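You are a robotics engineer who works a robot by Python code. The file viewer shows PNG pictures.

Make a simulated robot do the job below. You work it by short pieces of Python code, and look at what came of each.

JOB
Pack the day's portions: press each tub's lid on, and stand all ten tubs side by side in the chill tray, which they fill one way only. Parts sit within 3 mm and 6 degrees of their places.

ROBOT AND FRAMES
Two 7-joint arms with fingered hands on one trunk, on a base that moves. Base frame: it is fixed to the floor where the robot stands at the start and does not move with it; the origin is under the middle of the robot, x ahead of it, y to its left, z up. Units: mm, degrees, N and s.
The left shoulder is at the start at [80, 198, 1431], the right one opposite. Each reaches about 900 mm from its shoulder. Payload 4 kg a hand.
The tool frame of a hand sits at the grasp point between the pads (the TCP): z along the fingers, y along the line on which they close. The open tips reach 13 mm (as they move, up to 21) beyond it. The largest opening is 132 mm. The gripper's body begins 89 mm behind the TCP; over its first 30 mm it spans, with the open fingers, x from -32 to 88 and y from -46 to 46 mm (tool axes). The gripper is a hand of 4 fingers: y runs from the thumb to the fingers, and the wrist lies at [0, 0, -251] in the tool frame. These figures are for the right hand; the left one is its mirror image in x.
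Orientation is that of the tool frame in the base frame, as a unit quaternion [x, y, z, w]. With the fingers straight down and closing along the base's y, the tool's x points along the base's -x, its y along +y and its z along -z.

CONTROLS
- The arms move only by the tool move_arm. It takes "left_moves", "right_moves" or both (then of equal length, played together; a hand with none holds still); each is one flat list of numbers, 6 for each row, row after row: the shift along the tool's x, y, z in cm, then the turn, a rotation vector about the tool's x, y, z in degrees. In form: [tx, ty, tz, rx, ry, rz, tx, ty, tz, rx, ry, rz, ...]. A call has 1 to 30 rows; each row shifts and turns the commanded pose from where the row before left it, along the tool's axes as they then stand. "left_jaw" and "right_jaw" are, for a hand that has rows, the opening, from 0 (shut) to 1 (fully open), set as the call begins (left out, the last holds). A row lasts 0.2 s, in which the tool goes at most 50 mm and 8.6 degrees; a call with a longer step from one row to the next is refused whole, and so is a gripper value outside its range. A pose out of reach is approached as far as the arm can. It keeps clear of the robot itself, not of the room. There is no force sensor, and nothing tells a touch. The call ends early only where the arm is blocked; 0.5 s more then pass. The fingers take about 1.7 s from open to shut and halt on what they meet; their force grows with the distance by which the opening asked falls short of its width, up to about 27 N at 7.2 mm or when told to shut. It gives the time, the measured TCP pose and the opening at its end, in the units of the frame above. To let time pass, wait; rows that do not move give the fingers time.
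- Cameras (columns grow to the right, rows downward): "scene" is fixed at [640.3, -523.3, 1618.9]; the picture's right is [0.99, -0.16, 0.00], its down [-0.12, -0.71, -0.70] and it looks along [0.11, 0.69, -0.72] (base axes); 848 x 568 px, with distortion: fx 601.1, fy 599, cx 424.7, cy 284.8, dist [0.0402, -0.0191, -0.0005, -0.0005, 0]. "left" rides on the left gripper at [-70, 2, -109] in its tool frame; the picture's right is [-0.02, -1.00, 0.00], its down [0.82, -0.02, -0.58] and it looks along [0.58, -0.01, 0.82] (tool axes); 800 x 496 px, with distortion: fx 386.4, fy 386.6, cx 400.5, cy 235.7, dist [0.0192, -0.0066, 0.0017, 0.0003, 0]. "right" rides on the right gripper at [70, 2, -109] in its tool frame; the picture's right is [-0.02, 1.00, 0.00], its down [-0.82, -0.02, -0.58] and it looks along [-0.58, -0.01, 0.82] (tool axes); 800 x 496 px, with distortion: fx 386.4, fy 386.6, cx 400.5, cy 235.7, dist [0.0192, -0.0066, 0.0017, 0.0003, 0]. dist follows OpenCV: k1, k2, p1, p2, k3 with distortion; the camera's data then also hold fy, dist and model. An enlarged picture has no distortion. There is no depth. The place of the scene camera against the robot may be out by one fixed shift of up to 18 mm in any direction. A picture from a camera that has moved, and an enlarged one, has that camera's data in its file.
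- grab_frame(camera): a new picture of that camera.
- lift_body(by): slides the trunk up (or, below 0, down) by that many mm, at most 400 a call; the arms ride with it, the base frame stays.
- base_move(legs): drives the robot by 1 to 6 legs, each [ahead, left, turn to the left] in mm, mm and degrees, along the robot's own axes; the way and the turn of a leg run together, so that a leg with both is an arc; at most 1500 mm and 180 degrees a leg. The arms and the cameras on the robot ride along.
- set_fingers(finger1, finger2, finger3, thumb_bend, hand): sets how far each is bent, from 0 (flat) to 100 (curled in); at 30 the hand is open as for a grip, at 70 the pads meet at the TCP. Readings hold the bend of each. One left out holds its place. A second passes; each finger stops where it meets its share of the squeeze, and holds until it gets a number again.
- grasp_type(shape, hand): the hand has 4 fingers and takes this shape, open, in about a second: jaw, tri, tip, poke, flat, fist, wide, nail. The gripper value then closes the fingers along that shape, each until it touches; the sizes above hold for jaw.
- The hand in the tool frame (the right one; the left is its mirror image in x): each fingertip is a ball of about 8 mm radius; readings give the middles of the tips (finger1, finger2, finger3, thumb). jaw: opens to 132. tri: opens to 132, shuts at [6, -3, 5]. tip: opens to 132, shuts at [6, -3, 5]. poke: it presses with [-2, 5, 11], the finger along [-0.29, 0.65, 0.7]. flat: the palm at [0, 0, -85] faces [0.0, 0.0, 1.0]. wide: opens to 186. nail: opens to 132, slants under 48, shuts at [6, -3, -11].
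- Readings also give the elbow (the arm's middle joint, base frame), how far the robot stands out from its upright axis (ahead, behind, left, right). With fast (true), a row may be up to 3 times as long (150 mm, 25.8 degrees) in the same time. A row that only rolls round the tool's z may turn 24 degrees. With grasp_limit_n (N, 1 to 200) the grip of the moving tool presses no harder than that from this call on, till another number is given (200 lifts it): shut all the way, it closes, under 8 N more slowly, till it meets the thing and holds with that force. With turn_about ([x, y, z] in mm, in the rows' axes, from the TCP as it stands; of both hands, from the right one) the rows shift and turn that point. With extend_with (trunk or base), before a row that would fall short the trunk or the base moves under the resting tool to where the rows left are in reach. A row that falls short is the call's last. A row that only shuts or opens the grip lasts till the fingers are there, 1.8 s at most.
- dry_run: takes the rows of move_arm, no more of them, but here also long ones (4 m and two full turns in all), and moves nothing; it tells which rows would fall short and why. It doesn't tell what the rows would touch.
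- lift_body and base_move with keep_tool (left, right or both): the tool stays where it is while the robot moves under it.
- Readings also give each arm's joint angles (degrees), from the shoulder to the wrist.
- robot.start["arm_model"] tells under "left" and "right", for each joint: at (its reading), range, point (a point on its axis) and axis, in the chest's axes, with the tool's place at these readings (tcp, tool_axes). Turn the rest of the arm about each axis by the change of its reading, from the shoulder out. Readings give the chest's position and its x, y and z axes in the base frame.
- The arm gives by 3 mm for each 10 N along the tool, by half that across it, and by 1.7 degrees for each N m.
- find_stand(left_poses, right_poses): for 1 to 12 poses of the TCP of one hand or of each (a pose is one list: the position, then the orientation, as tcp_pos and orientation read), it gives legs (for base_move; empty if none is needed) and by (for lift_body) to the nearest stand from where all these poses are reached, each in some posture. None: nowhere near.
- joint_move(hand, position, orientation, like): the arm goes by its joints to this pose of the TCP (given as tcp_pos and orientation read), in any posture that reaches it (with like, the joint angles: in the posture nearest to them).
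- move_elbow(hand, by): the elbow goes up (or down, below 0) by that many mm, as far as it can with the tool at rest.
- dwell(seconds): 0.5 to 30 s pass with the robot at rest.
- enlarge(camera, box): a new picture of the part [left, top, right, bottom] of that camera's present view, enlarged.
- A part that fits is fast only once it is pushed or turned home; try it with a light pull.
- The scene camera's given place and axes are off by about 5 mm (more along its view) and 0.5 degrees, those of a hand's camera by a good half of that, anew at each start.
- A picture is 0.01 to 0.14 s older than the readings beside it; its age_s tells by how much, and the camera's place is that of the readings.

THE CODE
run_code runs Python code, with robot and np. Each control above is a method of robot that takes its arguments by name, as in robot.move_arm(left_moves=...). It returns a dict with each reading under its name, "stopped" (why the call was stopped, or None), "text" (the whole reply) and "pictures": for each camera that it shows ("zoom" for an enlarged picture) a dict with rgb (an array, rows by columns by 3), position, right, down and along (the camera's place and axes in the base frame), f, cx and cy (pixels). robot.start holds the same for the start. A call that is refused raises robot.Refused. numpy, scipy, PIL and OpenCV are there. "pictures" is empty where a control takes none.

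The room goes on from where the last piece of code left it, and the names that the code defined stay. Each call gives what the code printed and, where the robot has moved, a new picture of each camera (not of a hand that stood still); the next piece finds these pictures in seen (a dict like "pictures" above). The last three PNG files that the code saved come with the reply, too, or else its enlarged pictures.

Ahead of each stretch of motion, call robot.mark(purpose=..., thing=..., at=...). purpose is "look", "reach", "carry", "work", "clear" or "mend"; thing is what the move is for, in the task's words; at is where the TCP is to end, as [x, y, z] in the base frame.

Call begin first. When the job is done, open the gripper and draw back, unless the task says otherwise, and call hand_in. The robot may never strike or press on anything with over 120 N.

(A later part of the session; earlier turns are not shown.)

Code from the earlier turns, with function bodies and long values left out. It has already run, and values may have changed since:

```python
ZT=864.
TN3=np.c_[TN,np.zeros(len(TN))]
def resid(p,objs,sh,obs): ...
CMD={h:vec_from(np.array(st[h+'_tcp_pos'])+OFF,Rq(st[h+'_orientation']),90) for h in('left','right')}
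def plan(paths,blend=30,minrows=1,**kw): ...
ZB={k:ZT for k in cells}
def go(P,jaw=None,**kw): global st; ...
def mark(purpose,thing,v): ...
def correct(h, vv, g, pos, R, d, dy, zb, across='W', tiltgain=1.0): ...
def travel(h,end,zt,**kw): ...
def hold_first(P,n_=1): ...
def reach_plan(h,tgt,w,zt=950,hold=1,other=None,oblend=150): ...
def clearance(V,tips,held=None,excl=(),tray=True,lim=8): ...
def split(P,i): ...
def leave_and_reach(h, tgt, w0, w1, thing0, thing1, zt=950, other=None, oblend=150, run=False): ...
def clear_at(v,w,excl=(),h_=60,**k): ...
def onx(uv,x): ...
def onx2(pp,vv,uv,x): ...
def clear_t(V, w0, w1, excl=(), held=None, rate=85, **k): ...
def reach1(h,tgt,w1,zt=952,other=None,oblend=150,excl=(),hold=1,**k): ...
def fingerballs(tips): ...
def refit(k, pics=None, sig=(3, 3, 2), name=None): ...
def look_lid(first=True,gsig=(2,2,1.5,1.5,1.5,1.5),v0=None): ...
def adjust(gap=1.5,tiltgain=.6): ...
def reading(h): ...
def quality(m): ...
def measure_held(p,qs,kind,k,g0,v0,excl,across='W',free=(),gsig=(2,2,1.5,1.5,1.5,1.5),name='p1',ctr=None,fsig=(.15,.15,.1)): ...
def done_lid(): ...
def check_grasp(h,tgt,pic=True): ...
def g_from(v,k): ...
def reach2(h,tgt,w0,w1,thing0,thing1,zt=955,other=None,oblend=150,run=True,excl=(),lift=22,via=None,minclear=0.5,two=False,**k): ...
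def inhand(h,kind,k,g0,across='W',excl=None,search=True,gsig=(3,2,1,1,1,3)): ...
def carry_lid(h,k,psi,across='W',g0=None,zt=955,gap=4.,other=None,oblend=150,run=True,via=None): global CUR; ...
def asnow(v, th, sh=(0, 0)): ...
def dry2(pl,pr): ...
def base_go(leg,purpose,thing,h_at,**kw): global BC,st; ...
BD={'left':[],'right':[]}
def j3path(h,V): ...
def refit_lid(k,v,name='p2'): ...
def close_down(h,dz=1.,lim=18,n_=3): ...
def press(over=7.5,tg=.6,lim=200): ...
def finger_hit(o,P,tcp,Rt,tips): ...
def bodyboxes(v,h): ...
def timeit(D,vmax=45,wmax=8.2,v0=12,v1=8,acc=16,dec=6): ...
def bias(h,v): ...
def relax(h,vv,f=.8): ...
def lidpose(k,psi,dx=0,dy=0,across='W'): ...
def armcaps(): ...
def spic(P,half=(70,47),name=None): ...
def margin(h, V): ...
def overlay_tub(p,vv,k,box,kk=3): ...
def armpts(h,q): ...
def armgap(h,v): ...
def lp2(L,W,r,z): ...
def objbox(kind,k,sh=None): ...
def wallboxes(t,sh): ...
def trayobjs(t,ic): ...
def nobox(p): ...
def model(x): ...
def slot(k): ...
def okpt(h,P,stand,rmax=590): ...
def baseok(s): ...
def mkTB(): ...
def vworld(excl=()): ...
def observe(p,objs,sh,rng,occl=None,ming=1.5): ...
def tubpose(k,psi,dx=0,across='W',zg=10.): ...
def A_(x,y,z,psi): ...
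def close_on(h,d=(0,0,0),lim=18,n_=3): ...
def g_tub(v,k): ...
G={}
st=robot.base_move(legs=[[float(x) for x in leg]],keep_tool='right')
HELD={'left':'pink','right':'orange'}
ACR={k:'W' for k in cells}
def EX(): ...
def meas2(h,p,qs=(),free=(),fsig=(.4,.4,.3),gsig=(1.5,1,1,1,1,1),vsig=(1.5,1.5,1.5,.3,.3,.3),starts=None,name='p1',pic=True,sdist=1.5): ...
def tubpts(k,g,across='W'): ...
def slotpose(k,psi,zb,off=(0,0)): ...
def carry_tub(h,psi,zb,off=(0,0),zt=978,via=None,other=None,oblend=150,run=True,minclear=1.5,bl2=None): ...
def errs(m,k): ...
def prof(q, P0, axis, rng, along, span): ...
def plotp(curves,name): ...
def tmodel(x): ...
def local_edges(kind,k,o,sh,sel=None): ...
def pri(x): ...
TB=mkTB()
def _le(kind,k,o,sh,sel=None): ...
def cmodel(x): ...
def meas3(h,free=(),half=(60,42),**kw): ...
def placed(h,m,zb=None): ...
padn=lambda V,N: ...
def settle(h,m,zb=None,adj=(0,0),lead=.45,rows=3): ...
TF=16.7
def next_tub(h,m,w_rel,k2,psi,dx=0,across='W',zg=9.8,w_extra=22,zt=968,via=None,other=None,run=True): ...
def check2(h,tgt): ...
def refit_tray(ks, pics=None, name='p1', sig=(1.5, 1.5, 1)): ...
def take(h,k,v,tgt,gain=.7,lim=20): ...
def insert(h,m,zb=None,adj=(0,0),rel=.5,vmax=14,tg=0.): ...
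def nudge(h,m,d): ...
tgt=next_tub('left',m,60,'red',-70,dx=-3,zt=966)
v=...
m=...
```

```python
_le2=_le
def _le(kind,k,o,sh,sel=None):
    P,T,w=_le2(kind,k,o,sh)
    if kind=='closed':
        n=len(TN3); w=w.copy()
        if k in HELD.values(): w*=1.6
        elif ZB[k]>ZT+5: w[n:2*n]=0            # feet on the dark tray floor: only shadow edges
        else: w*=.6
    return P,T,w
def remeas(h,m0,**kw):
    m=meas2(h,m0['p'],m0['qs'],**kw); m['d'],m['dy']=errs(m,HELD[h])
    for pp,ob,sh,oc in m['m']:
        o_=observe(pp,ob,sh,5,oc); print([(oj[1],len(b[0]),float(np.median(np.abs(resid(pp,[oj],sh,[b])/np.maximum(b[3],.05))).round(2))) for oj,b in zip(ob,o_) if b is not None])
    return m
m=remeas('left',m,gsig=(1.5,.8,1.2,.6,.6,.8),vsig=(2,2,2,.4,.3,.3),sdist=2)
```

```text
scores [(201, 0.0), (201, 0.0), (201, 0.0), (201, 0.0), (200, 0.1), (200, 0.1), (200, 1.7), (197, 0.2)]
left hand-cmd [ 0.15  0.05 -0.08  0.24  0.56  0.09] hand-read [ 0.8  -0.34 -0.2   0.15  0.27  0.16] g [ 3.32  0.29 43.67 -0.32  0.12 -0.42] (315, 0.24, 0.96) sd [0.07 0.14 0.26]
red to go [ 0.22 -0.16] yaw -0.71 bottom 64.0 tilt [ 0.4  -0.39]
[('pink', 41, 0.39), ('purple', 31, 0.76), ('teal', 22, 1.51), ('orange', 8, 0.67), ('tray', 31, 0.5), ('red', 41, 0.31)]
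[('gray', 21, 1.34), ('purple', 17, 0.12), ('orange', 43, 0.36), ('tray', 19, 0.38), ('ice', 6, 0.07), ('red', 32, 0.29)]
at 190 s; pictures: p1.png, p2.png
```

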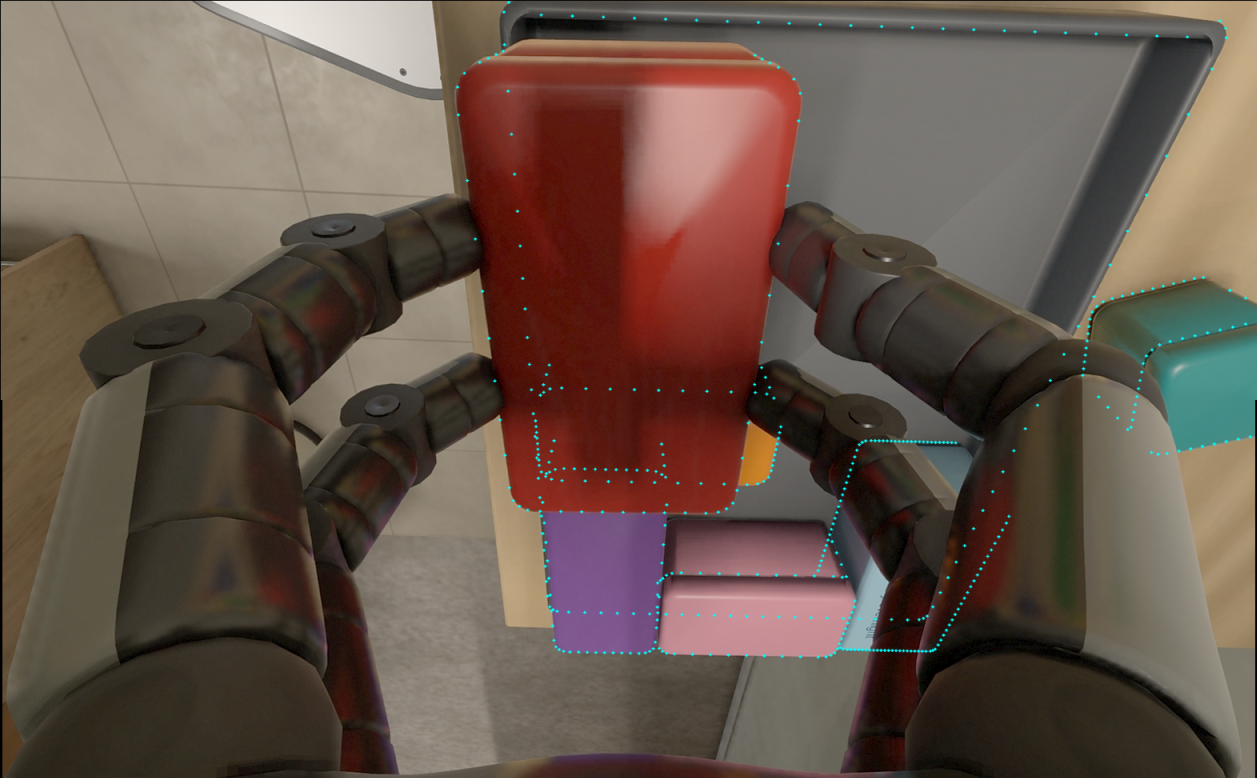

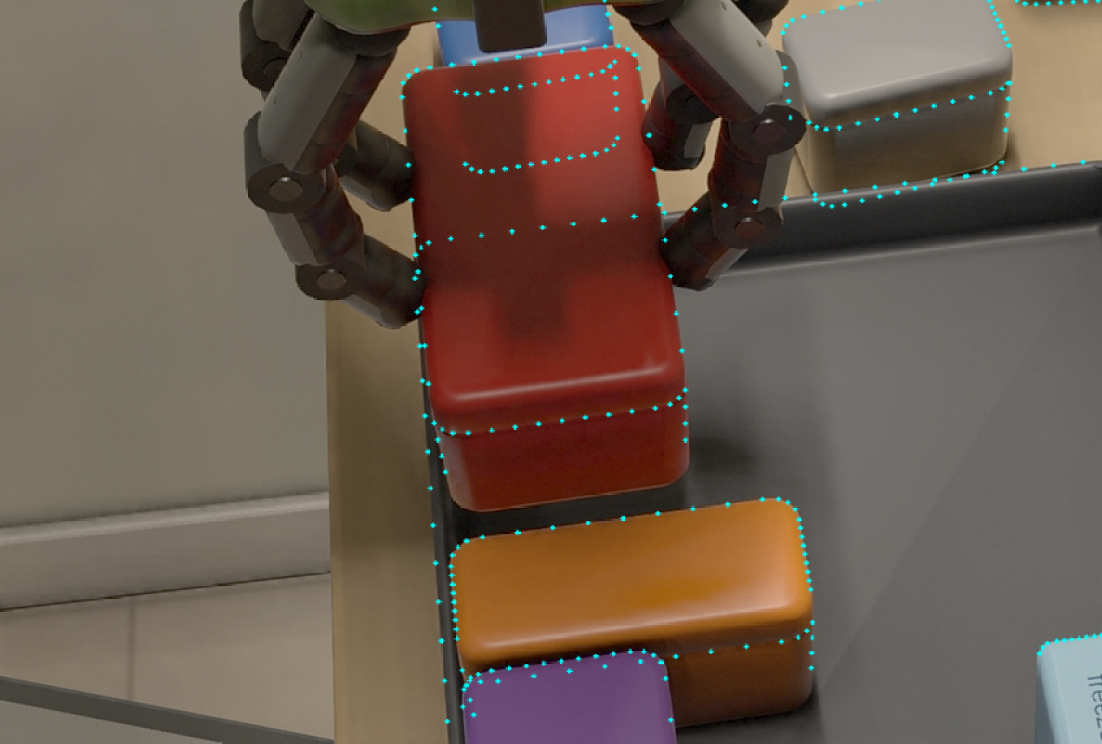

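```python
insert('left',m,adj=(.2,-.6),zb=TF-.6,rel=.4)
m=meas3('left',gsig=(.3,.3,.5,.2,.3,.2),half=(70,62),vsig=(1.2,1.2,1.2,.3,.2,.2))
```

```text
move [  0.51  -0.77 -47.91  -0.71   0.     0.  ] {('h', ('closed', 'orange')): 0.9, ('h', 'wall1'): 1.3, ('h', 'wall2'): 1.7}
left 7 rows t 191.3 cmd [ 632.8   43.5  923.9 -180.8] meas-cmd [-1.46  1.15  0.64 -0.16 -0.12 -0.15] w 52.8
["left joints allow a turn about the tool's z of: [110.0, -250.0]"]
scores [(171, 0.0), (169, 1.2), (169, 1.2), (165, 1.2), (165, 2.4), (163, 1.7), (162, 1.2), (162, 1.2)]
left hand-cmd [-0.09  1.83  0.92 -0.17 -0.3  -0.1 ] hand-read [ 1.37  0.68  0.28 -0.   -0.18  0.05] g [ 3.25  0.12 43.34 -0.25  0.21 -0.5 ] (271, 0.28, 0.91) sd [0.08 0.09 0.16]
red to go [-0.3  -0.59] yaw 0.33 bottom 17.46 tilt [0.14 0.55]
at 191 s; pictures: scene, left, p1.png, p2.png
```

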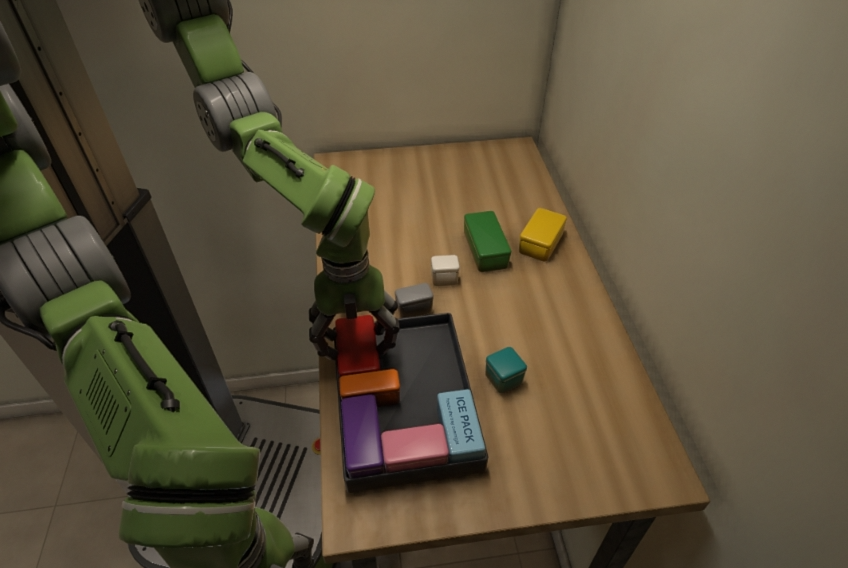

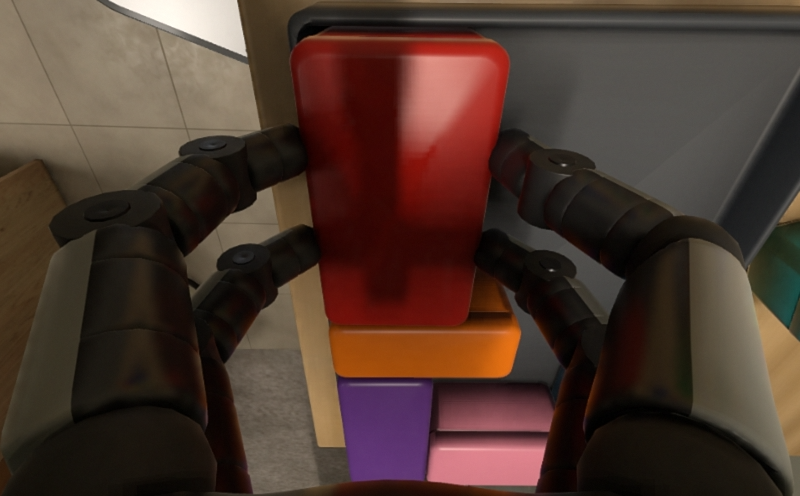

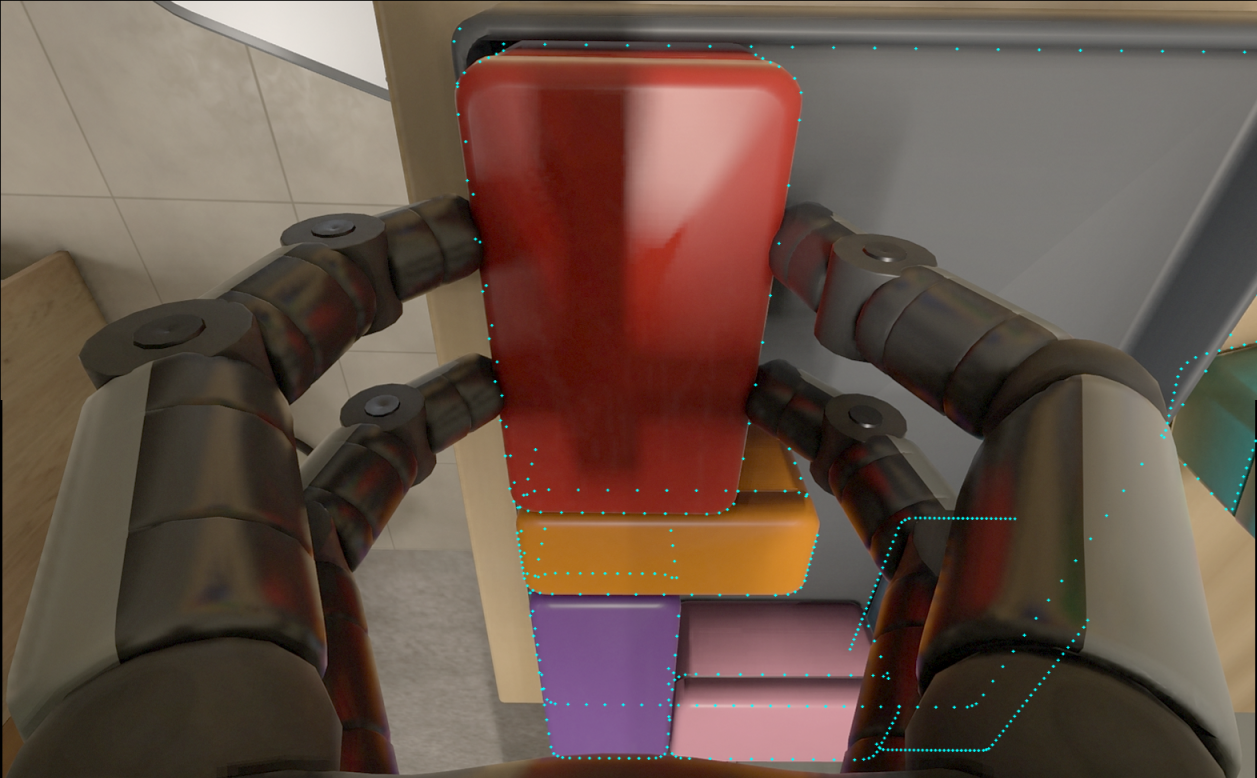

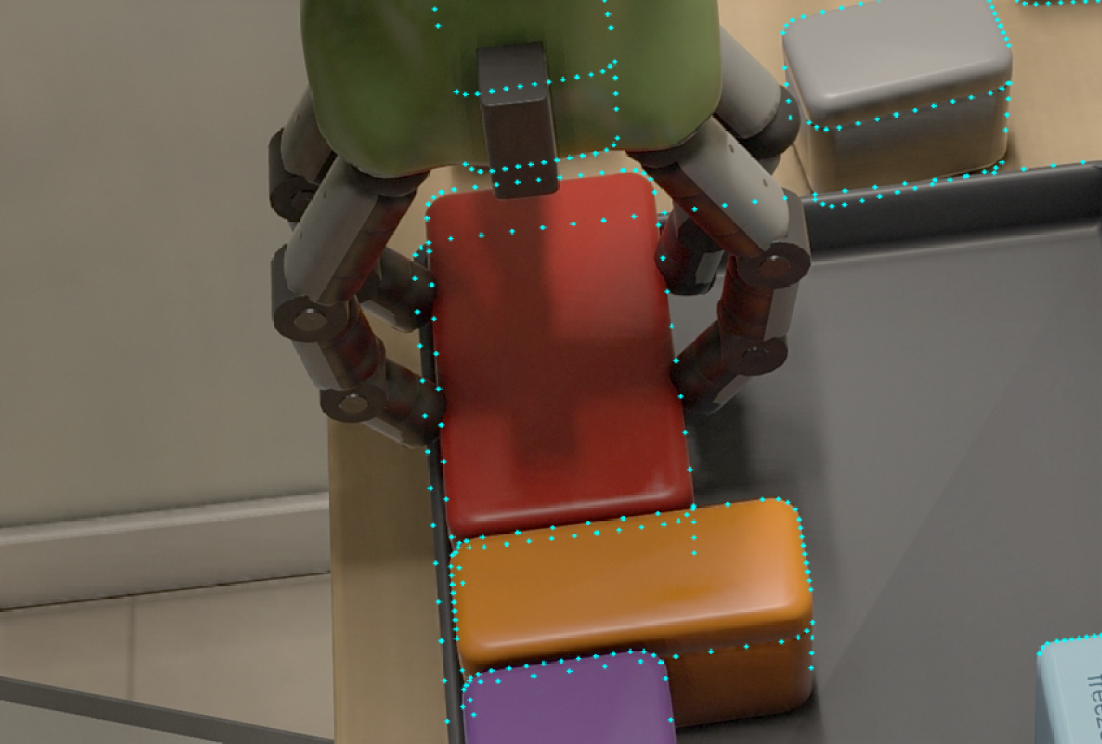

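```python
m['pos'][1]-=1.
tgt=next_tub('left',m,72,'green',-180,dx=0,zt=964,w_extra=18)
if tgt is not None: v=check2('left',tgt); qs=refit_tray(['orange','pink','purple','red'])
```

```text
14 rows every row is in reach {('f', ('closed', 'yellow')): -0.3} {'rear': -74, 'j7': (-124, -71), 'short': 0.0, 'j6': -136}
at 191 s; pictures: scene
```

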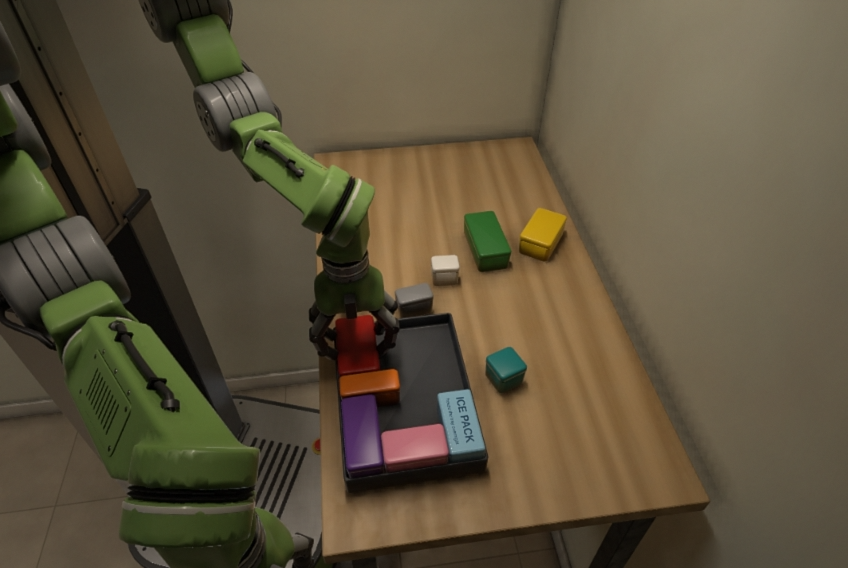

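```python
for dx in(-16,-12,-8,0,8,16): print(dx,clear_at(tubpose('green',-180,dx),74,excl=[('tub','red')],tray=TB,lim=10))
tgt=next_tub('left',m,72,'green',-180,dx=-12,zt=964,w_extra=16)
if tgt is not None: v=check2('left',tgt); qs=refit_tray(['orange','pink','purple','red'])
```

```text
-16 {('f', ('closed', 'green')): 7.6, ('f', ('closed', 'yellow')): 8.5}
-12 {('f', ('closed', 'green')): 7.6, ('f', ('closed', 'yellow')): 6.2}
-8 {('f', ('closed', 'green')): 7.6, ('f', ('closed', 'yellow')): 4.0}
0 {('f', ('closed', 'green')): 7.6, ('f', ('closed', 'yellow')): 0.2}
8 {('f', ('closed', 'green')): 7.6, ('f', ('closed', 'yellow')): 1.2}
16 {('f', ('closed', 'green')): 7.6, ('f', ('closed', 'yellow')): 6.2}
14 rows every row is in reach {('f', ('closed', 'red')): 7.4, ('f', ('closed', 'green')): 7.7, ('f', ('closed', 'yellow')): 6.1} {'rear': -75, 'j7': (-125, -71), 'short': 0.0, 'j6': -136}
t 192.4 w 70.6 [[-18.0, 44.5, 4.9], [18.3, 42.6, 5.3], [17.9, -44.1, 5.0], [-19.0, -43.7, 5.1]] None
left 14 rows t 196.0 cmd [ 885.4  284.6  907.6 -178.1] meas-cmd [-0.49 -1.38  0.64  0.02  0.12 -0.08] w 73.1
["left joints allow a turn about the tool's z of: [50.0, -310.0]"]
scores [(22, 0.0), (22, 0.0), (22, 0.0), (22, 0.0), (22, 0.0), (22, 0.0), (22, 0.0), (22, 0.0)]
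left hand-cmd [-0.61 -1.22  0.69  0.05  0.37  0.07] hand-read [-0.12  0.16  0.05  0.03  0.25  0.14] g [0. 0. 0. 0. 0. 0.] (98, 0.16, 1.0) sd [0.08 0.14 0.18]
off target [-0.7 -1.2  0.6  0.1  0.3  0.1]
(249, 0.19, 0.98)
orange moved [-0.    0.03  0.01] sd [0.04 0.07 0.17] off slot [0.04 0.06 0.28]
pink moved [ 0.  0. -0.] sd [0.05 0.05 0.12] off slot [ 0.02 -1.21 -0.  ]
purple moved [ 0.   -0.01  0.01] sd [0.05 0.08 0.1 ] off slot [ 0.5  -1.45  0.31]
red moved [-0.05 -0.89  0.04] sd [0.05 0.09 0.1 ] off slot [ 0.25 -1.3  -0.3 ]
at 196 s; pictures: scene, left, p3.png, p1.png
```

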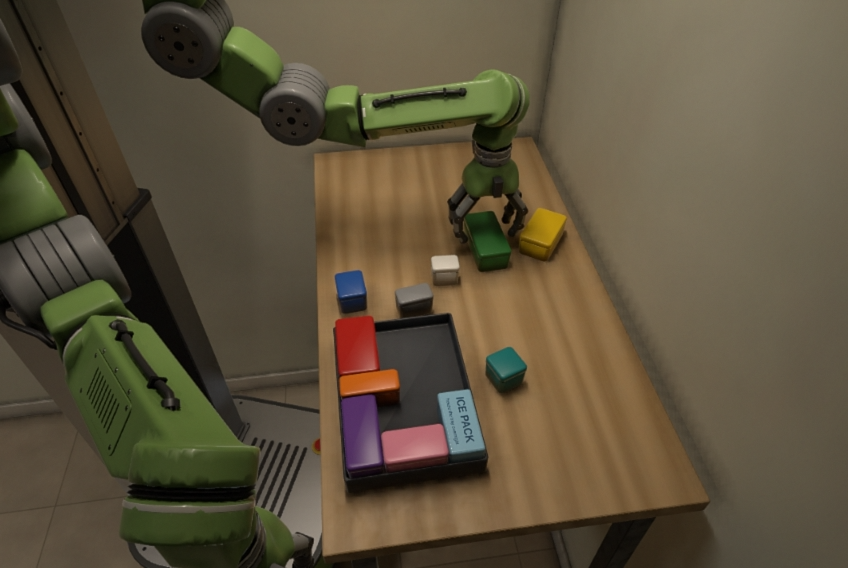

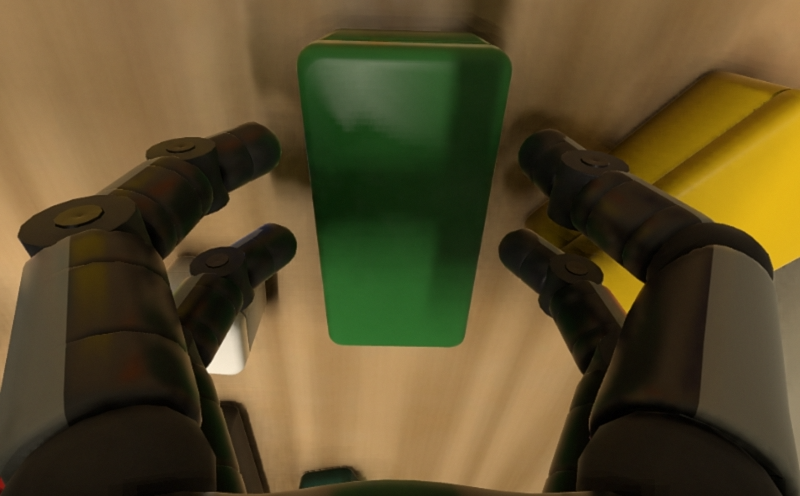

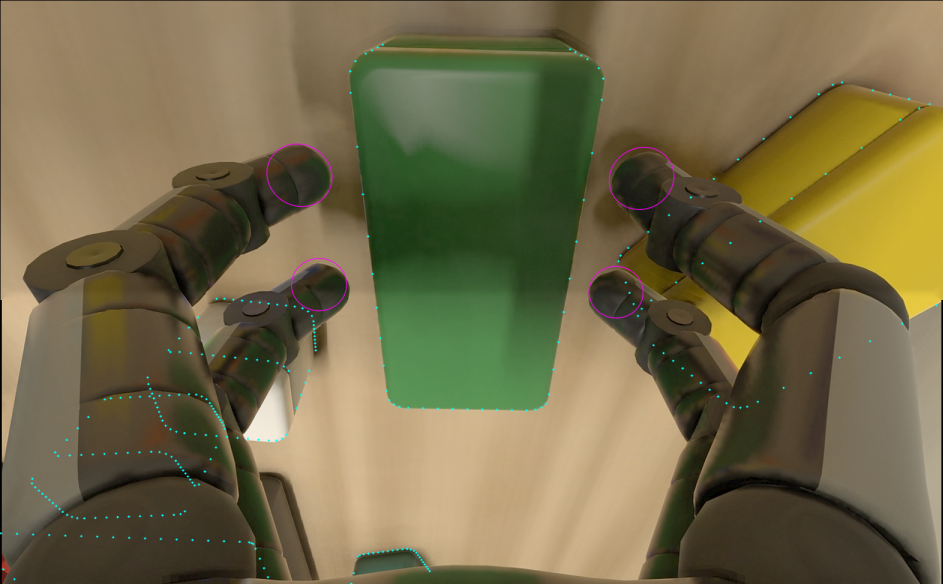

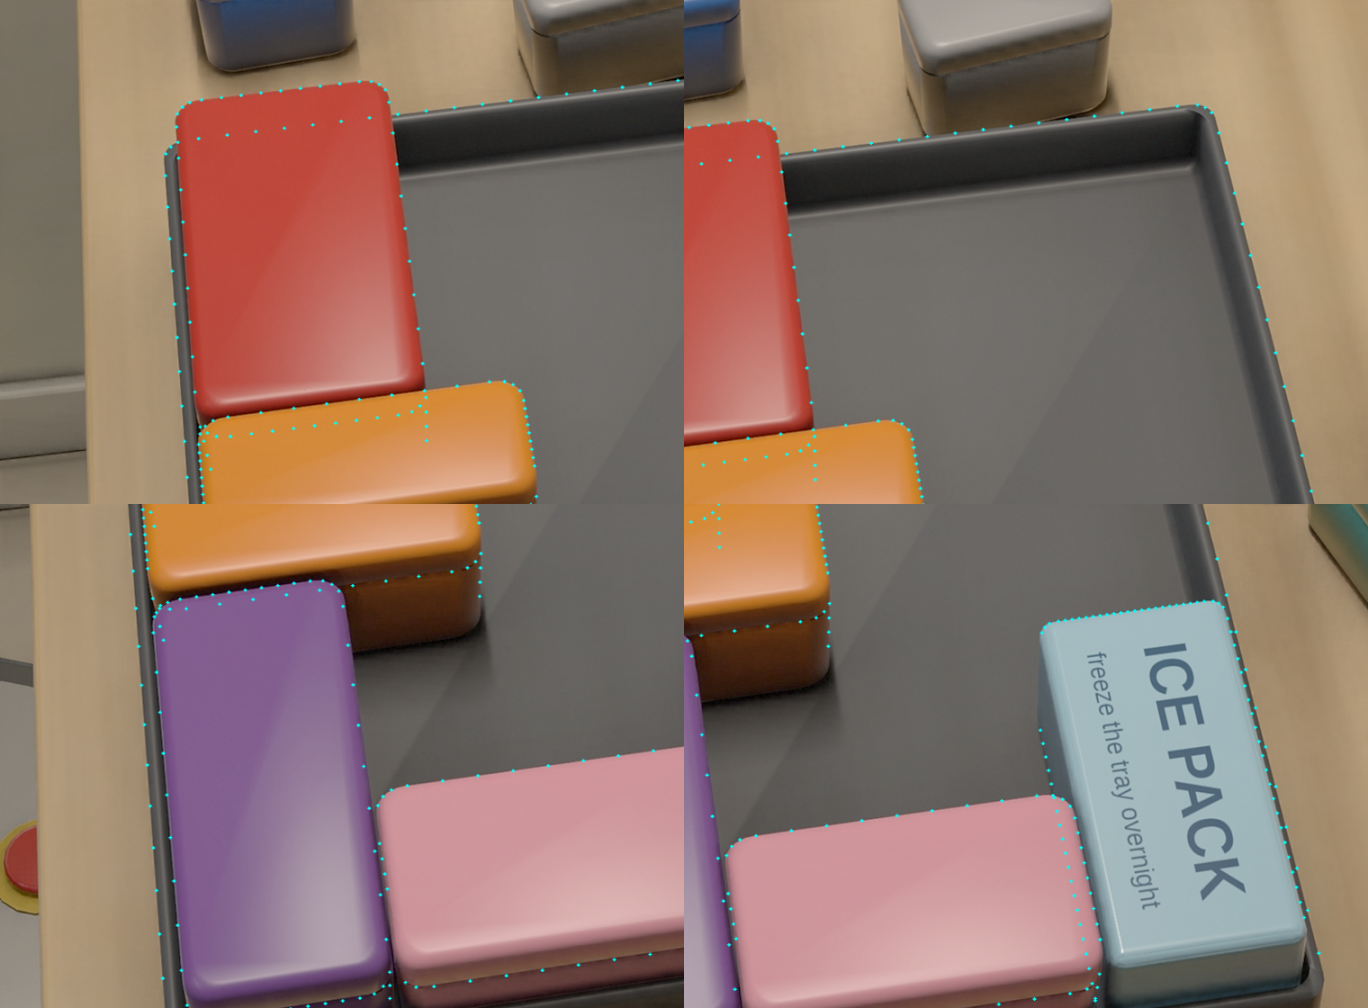

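```python
TF=16.0
for k in('orange','pink','purple','red'): ZB[k]=ZT+TF
qs=refit_tray(['orange','pink','purple','red'],name=None)
if take('left','green',v,tgt):
    if carry_tub('left',-90,64,zt=985,bl2=(40,10)):
        m=meas3('left',gsig=(1.5,.8,1.2,.6,.6,.8),vsig=(2,2,2,.4,.3,.3),sdist=2,half=(75,58))
```

```text
(251, 0.19, 0.98)
orange moved [0.03 0.52 0.  ] sd [0.04 0.07 0.17] off slot [0.07 0.58 0.28]
pink moved [ 0.09  0.42 -0.01] sd [0.05 0.05 0.12] off slot [ 0.11 -0.79 -0.01]
purple moved [-0.01  0.47 -0.01] sd [0.05 0.08 0.1 ] off slot [ 0.49 -0.97  0.3 ]
red moved [ 0.02  0.62 -0.  ] sd [0.05 0.09 0.1 ] off slot [ 0.27 -0.68 -0.3 ]
left 4 rows t 197.3 cmd [ 885.9  285.4  907.1 -178.1] meas-cmd [-0.76 -1.6   0.58  0.18  0.12 -0.08] w 53.3
["left joints allow a turn about the tool's z of: [50.0, -310.0]"]
[[-18.1, 35.6, 5.1], [17.9, 34.8, 4.9], [17.4, -34.9, 4.9], [-17.9, -35.5, 5.3]]
g [12.1  0.  43.6  0.   0.   0. ]
17 rows; every row is in reach {('h', ('closed', 'red')): 5.1} {'rear': -76, 'j7': (-126, 5), 'short': 0.0, 'j6': -137} armgap (340, array([ 559.,  253., 1207.]), array([ 295.,   51., 1275.]))
left 17 rows t 201.1 cmd [710.2  65.  971.6 -90.1] meas-cmd [-3.19 -0.34 -0.04 -0.33  0.21 -0.21] w 52.6
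["left joints allow a turn about the tool's z of: [200.0, -170.0]"]
scores [(185, 0.0), (185, 0.0), (185, 0.0), (185, 0.0), (185, 0.0), (185, 0.0), (184, 0.0), (184, 0.0)]
left hand-cmd [-1.55  0.62 -0.72 -0.18  0.05  0.04] hand-read [ 1.63  0.96 -0.68  0.15 -0.16  0.25] g [11.73 -0.14 43.67 -0.12  0.22 -0.15] (355, 0.21, 0.98) sd [0.07 0.18 0.14]
green to go [ 2.   -0.66] yaw 0.01 bottom 63.25 tilt [-0.2   0.16]
at 201 s; pictures: scene, left, p1.png, p2.png
```

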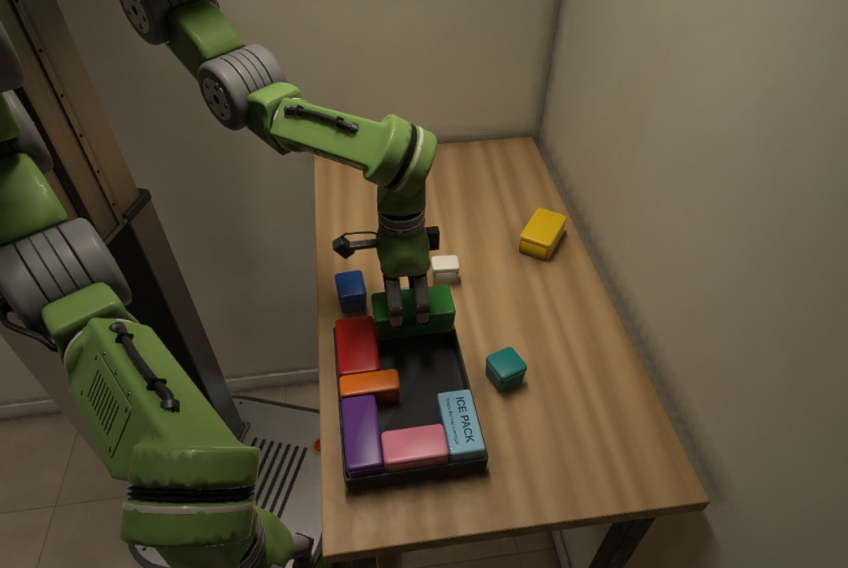

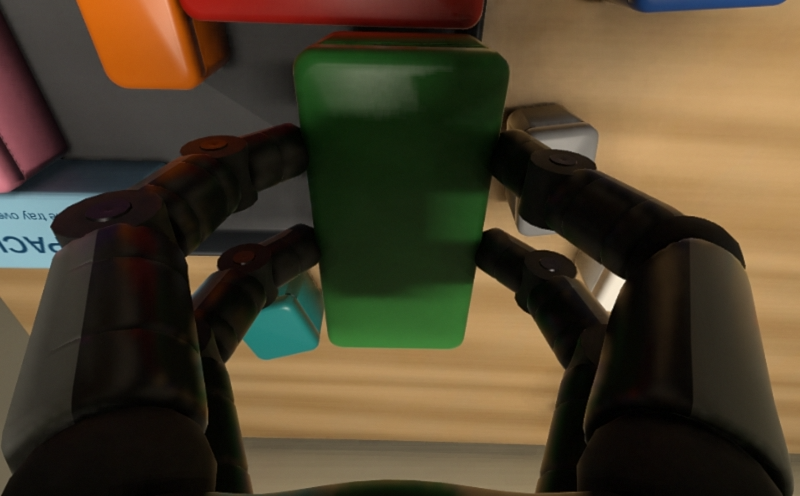

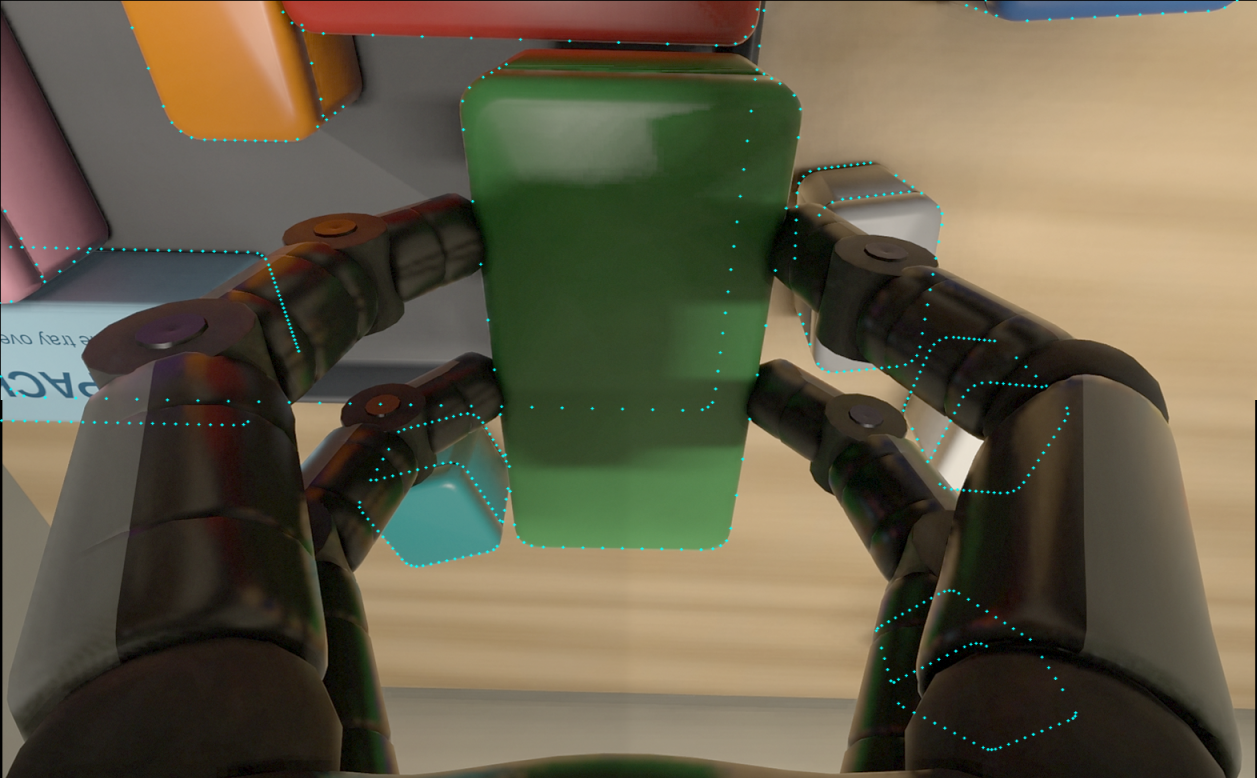

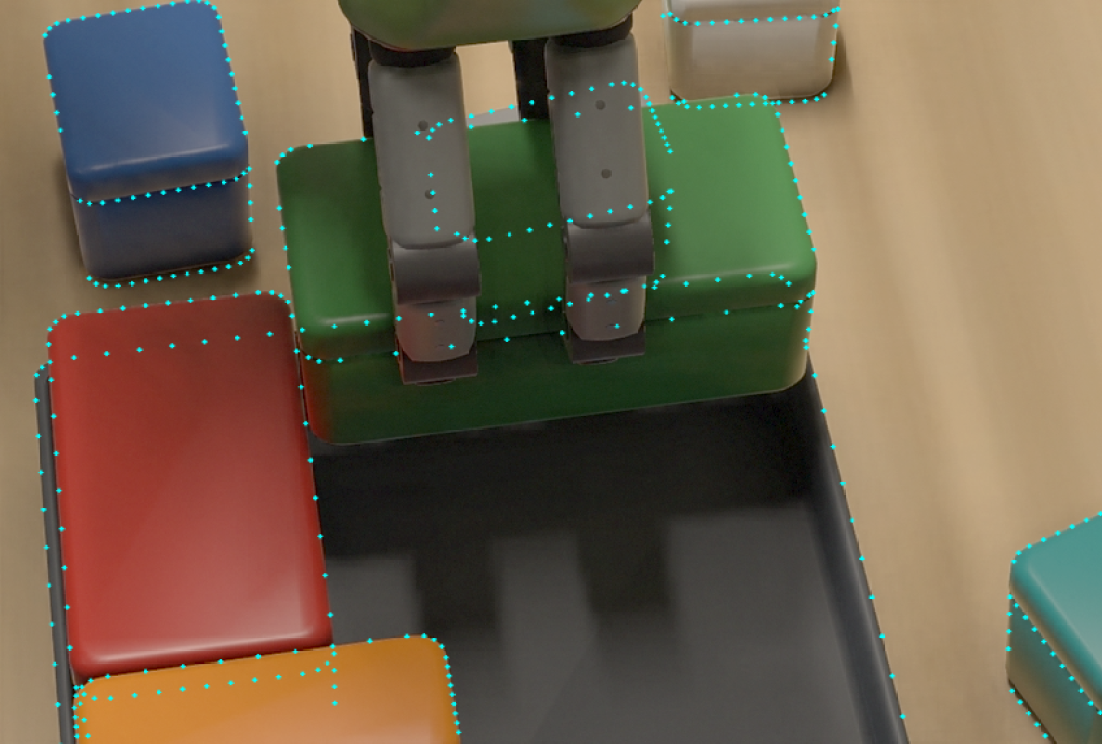

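```python
insert('left',m,adj=(0,0),zb=TF-.8,rel=.5)
m=meas3('left',gsig=(.3,.3,.5,.2,.3,.2),half=(75,58),vsig=(1.2,1.2,1.2,.3,.2,.2))
```

```text
move [  1.21  -0.37 -48.4    0.01   0.     0.  ] {('f', 'wall2'): 5.5, ('h', ('closed', 'red')): 1.1, ('h', 'wall0'): 1.1, ('h', 'wall2'): 1.0}
left 7 rows t 202.8 cmd [711.4  64.7 923.2 -90.1] meas-cmd [-0.9  -0.47 -0.15 -0.34  0.21 -0.1 ] w 52.6
["left joints allow a turn about the tool's z of: [180.0, -180.0]"]
scores [(169, 0.0), (169, 0.0), (169, 0.0), (169, 0.0), (169, 0.0), (168, 0.0), (168, 0.0), (168, 0.0)]
left hand-cmd [-0.64  0.06  0.21 -0.2   0.2   0.18] hand-read [ 0.26  0.53  0.36  0.14 -0.01  0.28] g [11.91 -0.1  43.42 -0.13  0.22 -0.2 ] (323, 0.2, 0.98) sd [0.04 0.1  0.16]
green to go [-0.19  0.21] yaw -0.03 bottom 16.01 tilt [-0.05  0.02]
at 203 s; pictures: scene, left, p1.png, p2.png
```

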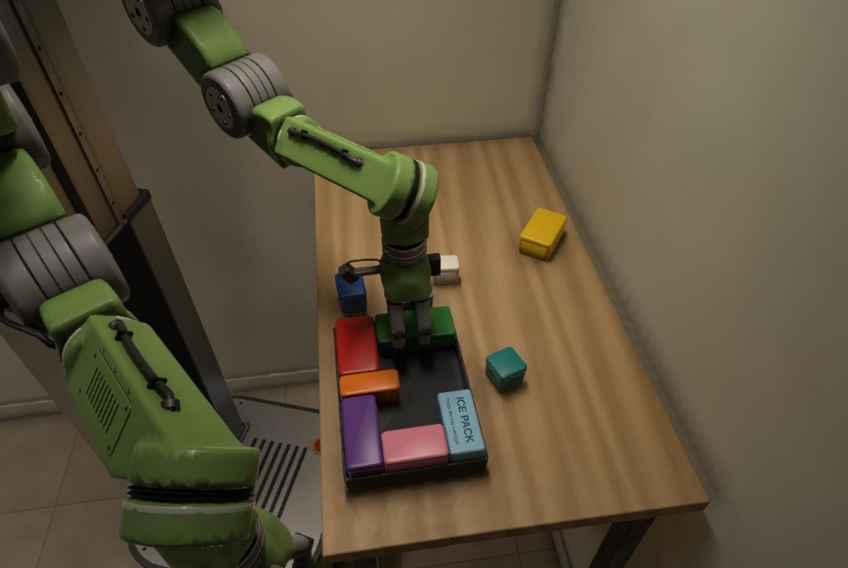

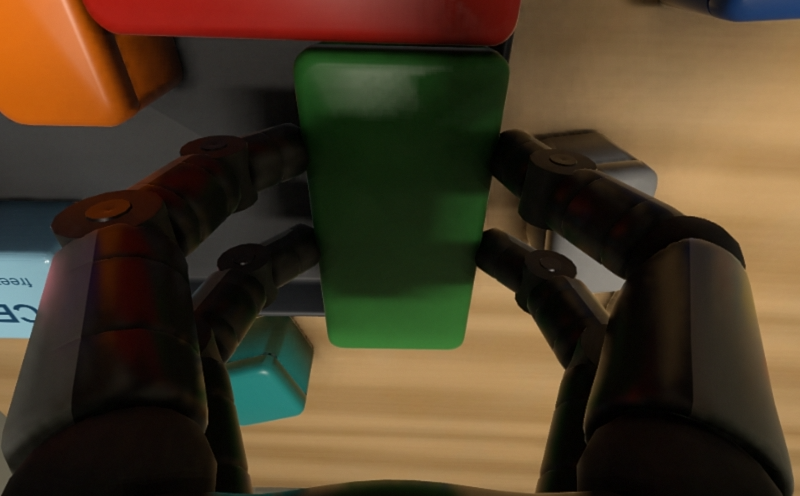

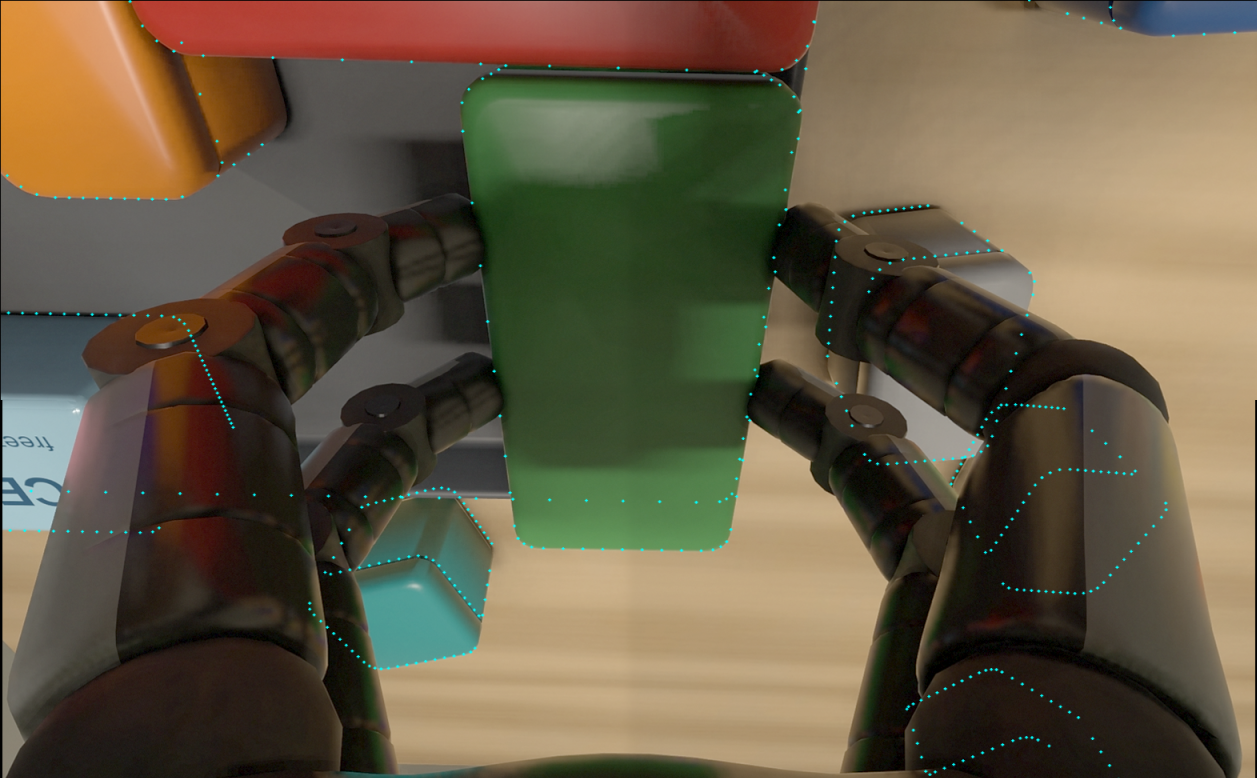

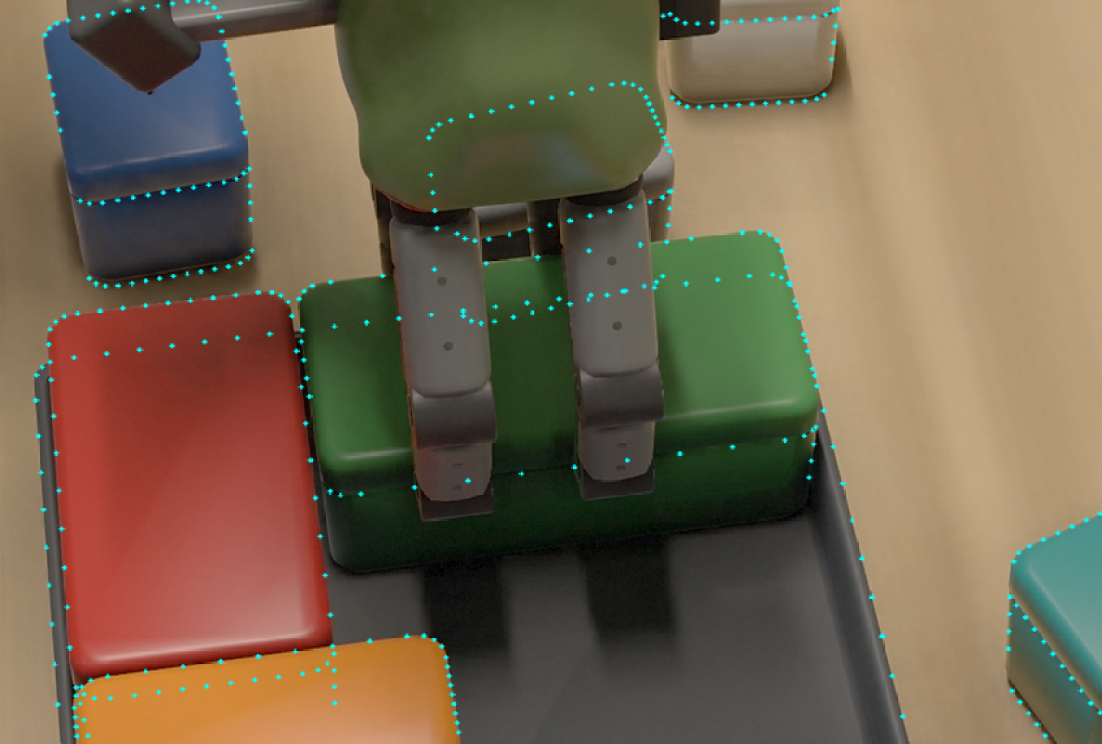

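```python
tgt=next_tub('left',m,72,'yellow',-37,dx=-3,zt=964,w_extra=20)
if tgt is not None: v=check2('left',tgt); qs=refit_tray(['orange','pink','purple','red','green'])
```

```text
14 rows every row is in reach {} {'rear': -69, 'j7': (0, 8), 'short': 0.0, 'j6': -122}
t 204.0 w 71.3 [[-17.8, 43.5, 4.3], [18.1, 43.1, 4.6], [18.7, -43.7, 5.7], [-17.9, -44.1, 5.0]] None
left 14 rows t 207.1 cmd [990.6 270.9 907.5 -37.5] meas-cmd [ 1.67 -1.26 -1.71 -0.05  0.22 -0.05] w 77.5
["left joints allow a turn about the tool's z of: [180.0, -170.0]"]
scores [(16, 0.0), (15, 0.0), (15, 0.0), (15, 0.0), (15, 0.0), (15, 0.0), (15, 0.0), (15, 0.1)]
left hand-cmd [ 0.69 -0.89 -1.58  0.04  0.18  0.29] hand-read [-0.98  0.37  0.13  0.1  -0.04  0.34] g [0. 0. 0. 0. 0. 0.] (45, 0.3, 1.0) sd [0.12 0.15 0.18]
off target [ 0.7 -0.8 -1.7  0.1  0.1  0.3]
(319, 0.21, 0.97)
orange moved [ 0.    0.   -0.01] sd [0.04 0.07 0.17] off slot [0.07 0.58 0.27]
pink moved [-0.01 -0.   -0.  ] sd [0.05 0.05 0.12] off slot [ 0.1  -0.79 -0.01]
purple moved [-0.01  0.    0.  ] sd [0.05 0.08 0.1 ] off slot [ 0.49 -0.97  0.3 ]
red moved [ 0.05 -0.   -0.  ] sd [0.05 0.09 0.1 ] off slot [ 0.32 -0.68 -0.3 ]
green moved [0.11 0.23 0.17] sd [0.08 0.09 0.14] off slot [0.31 0.01 0.2 ]
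at 207 s; pictures: scene, left, p3.png, p1.png
```

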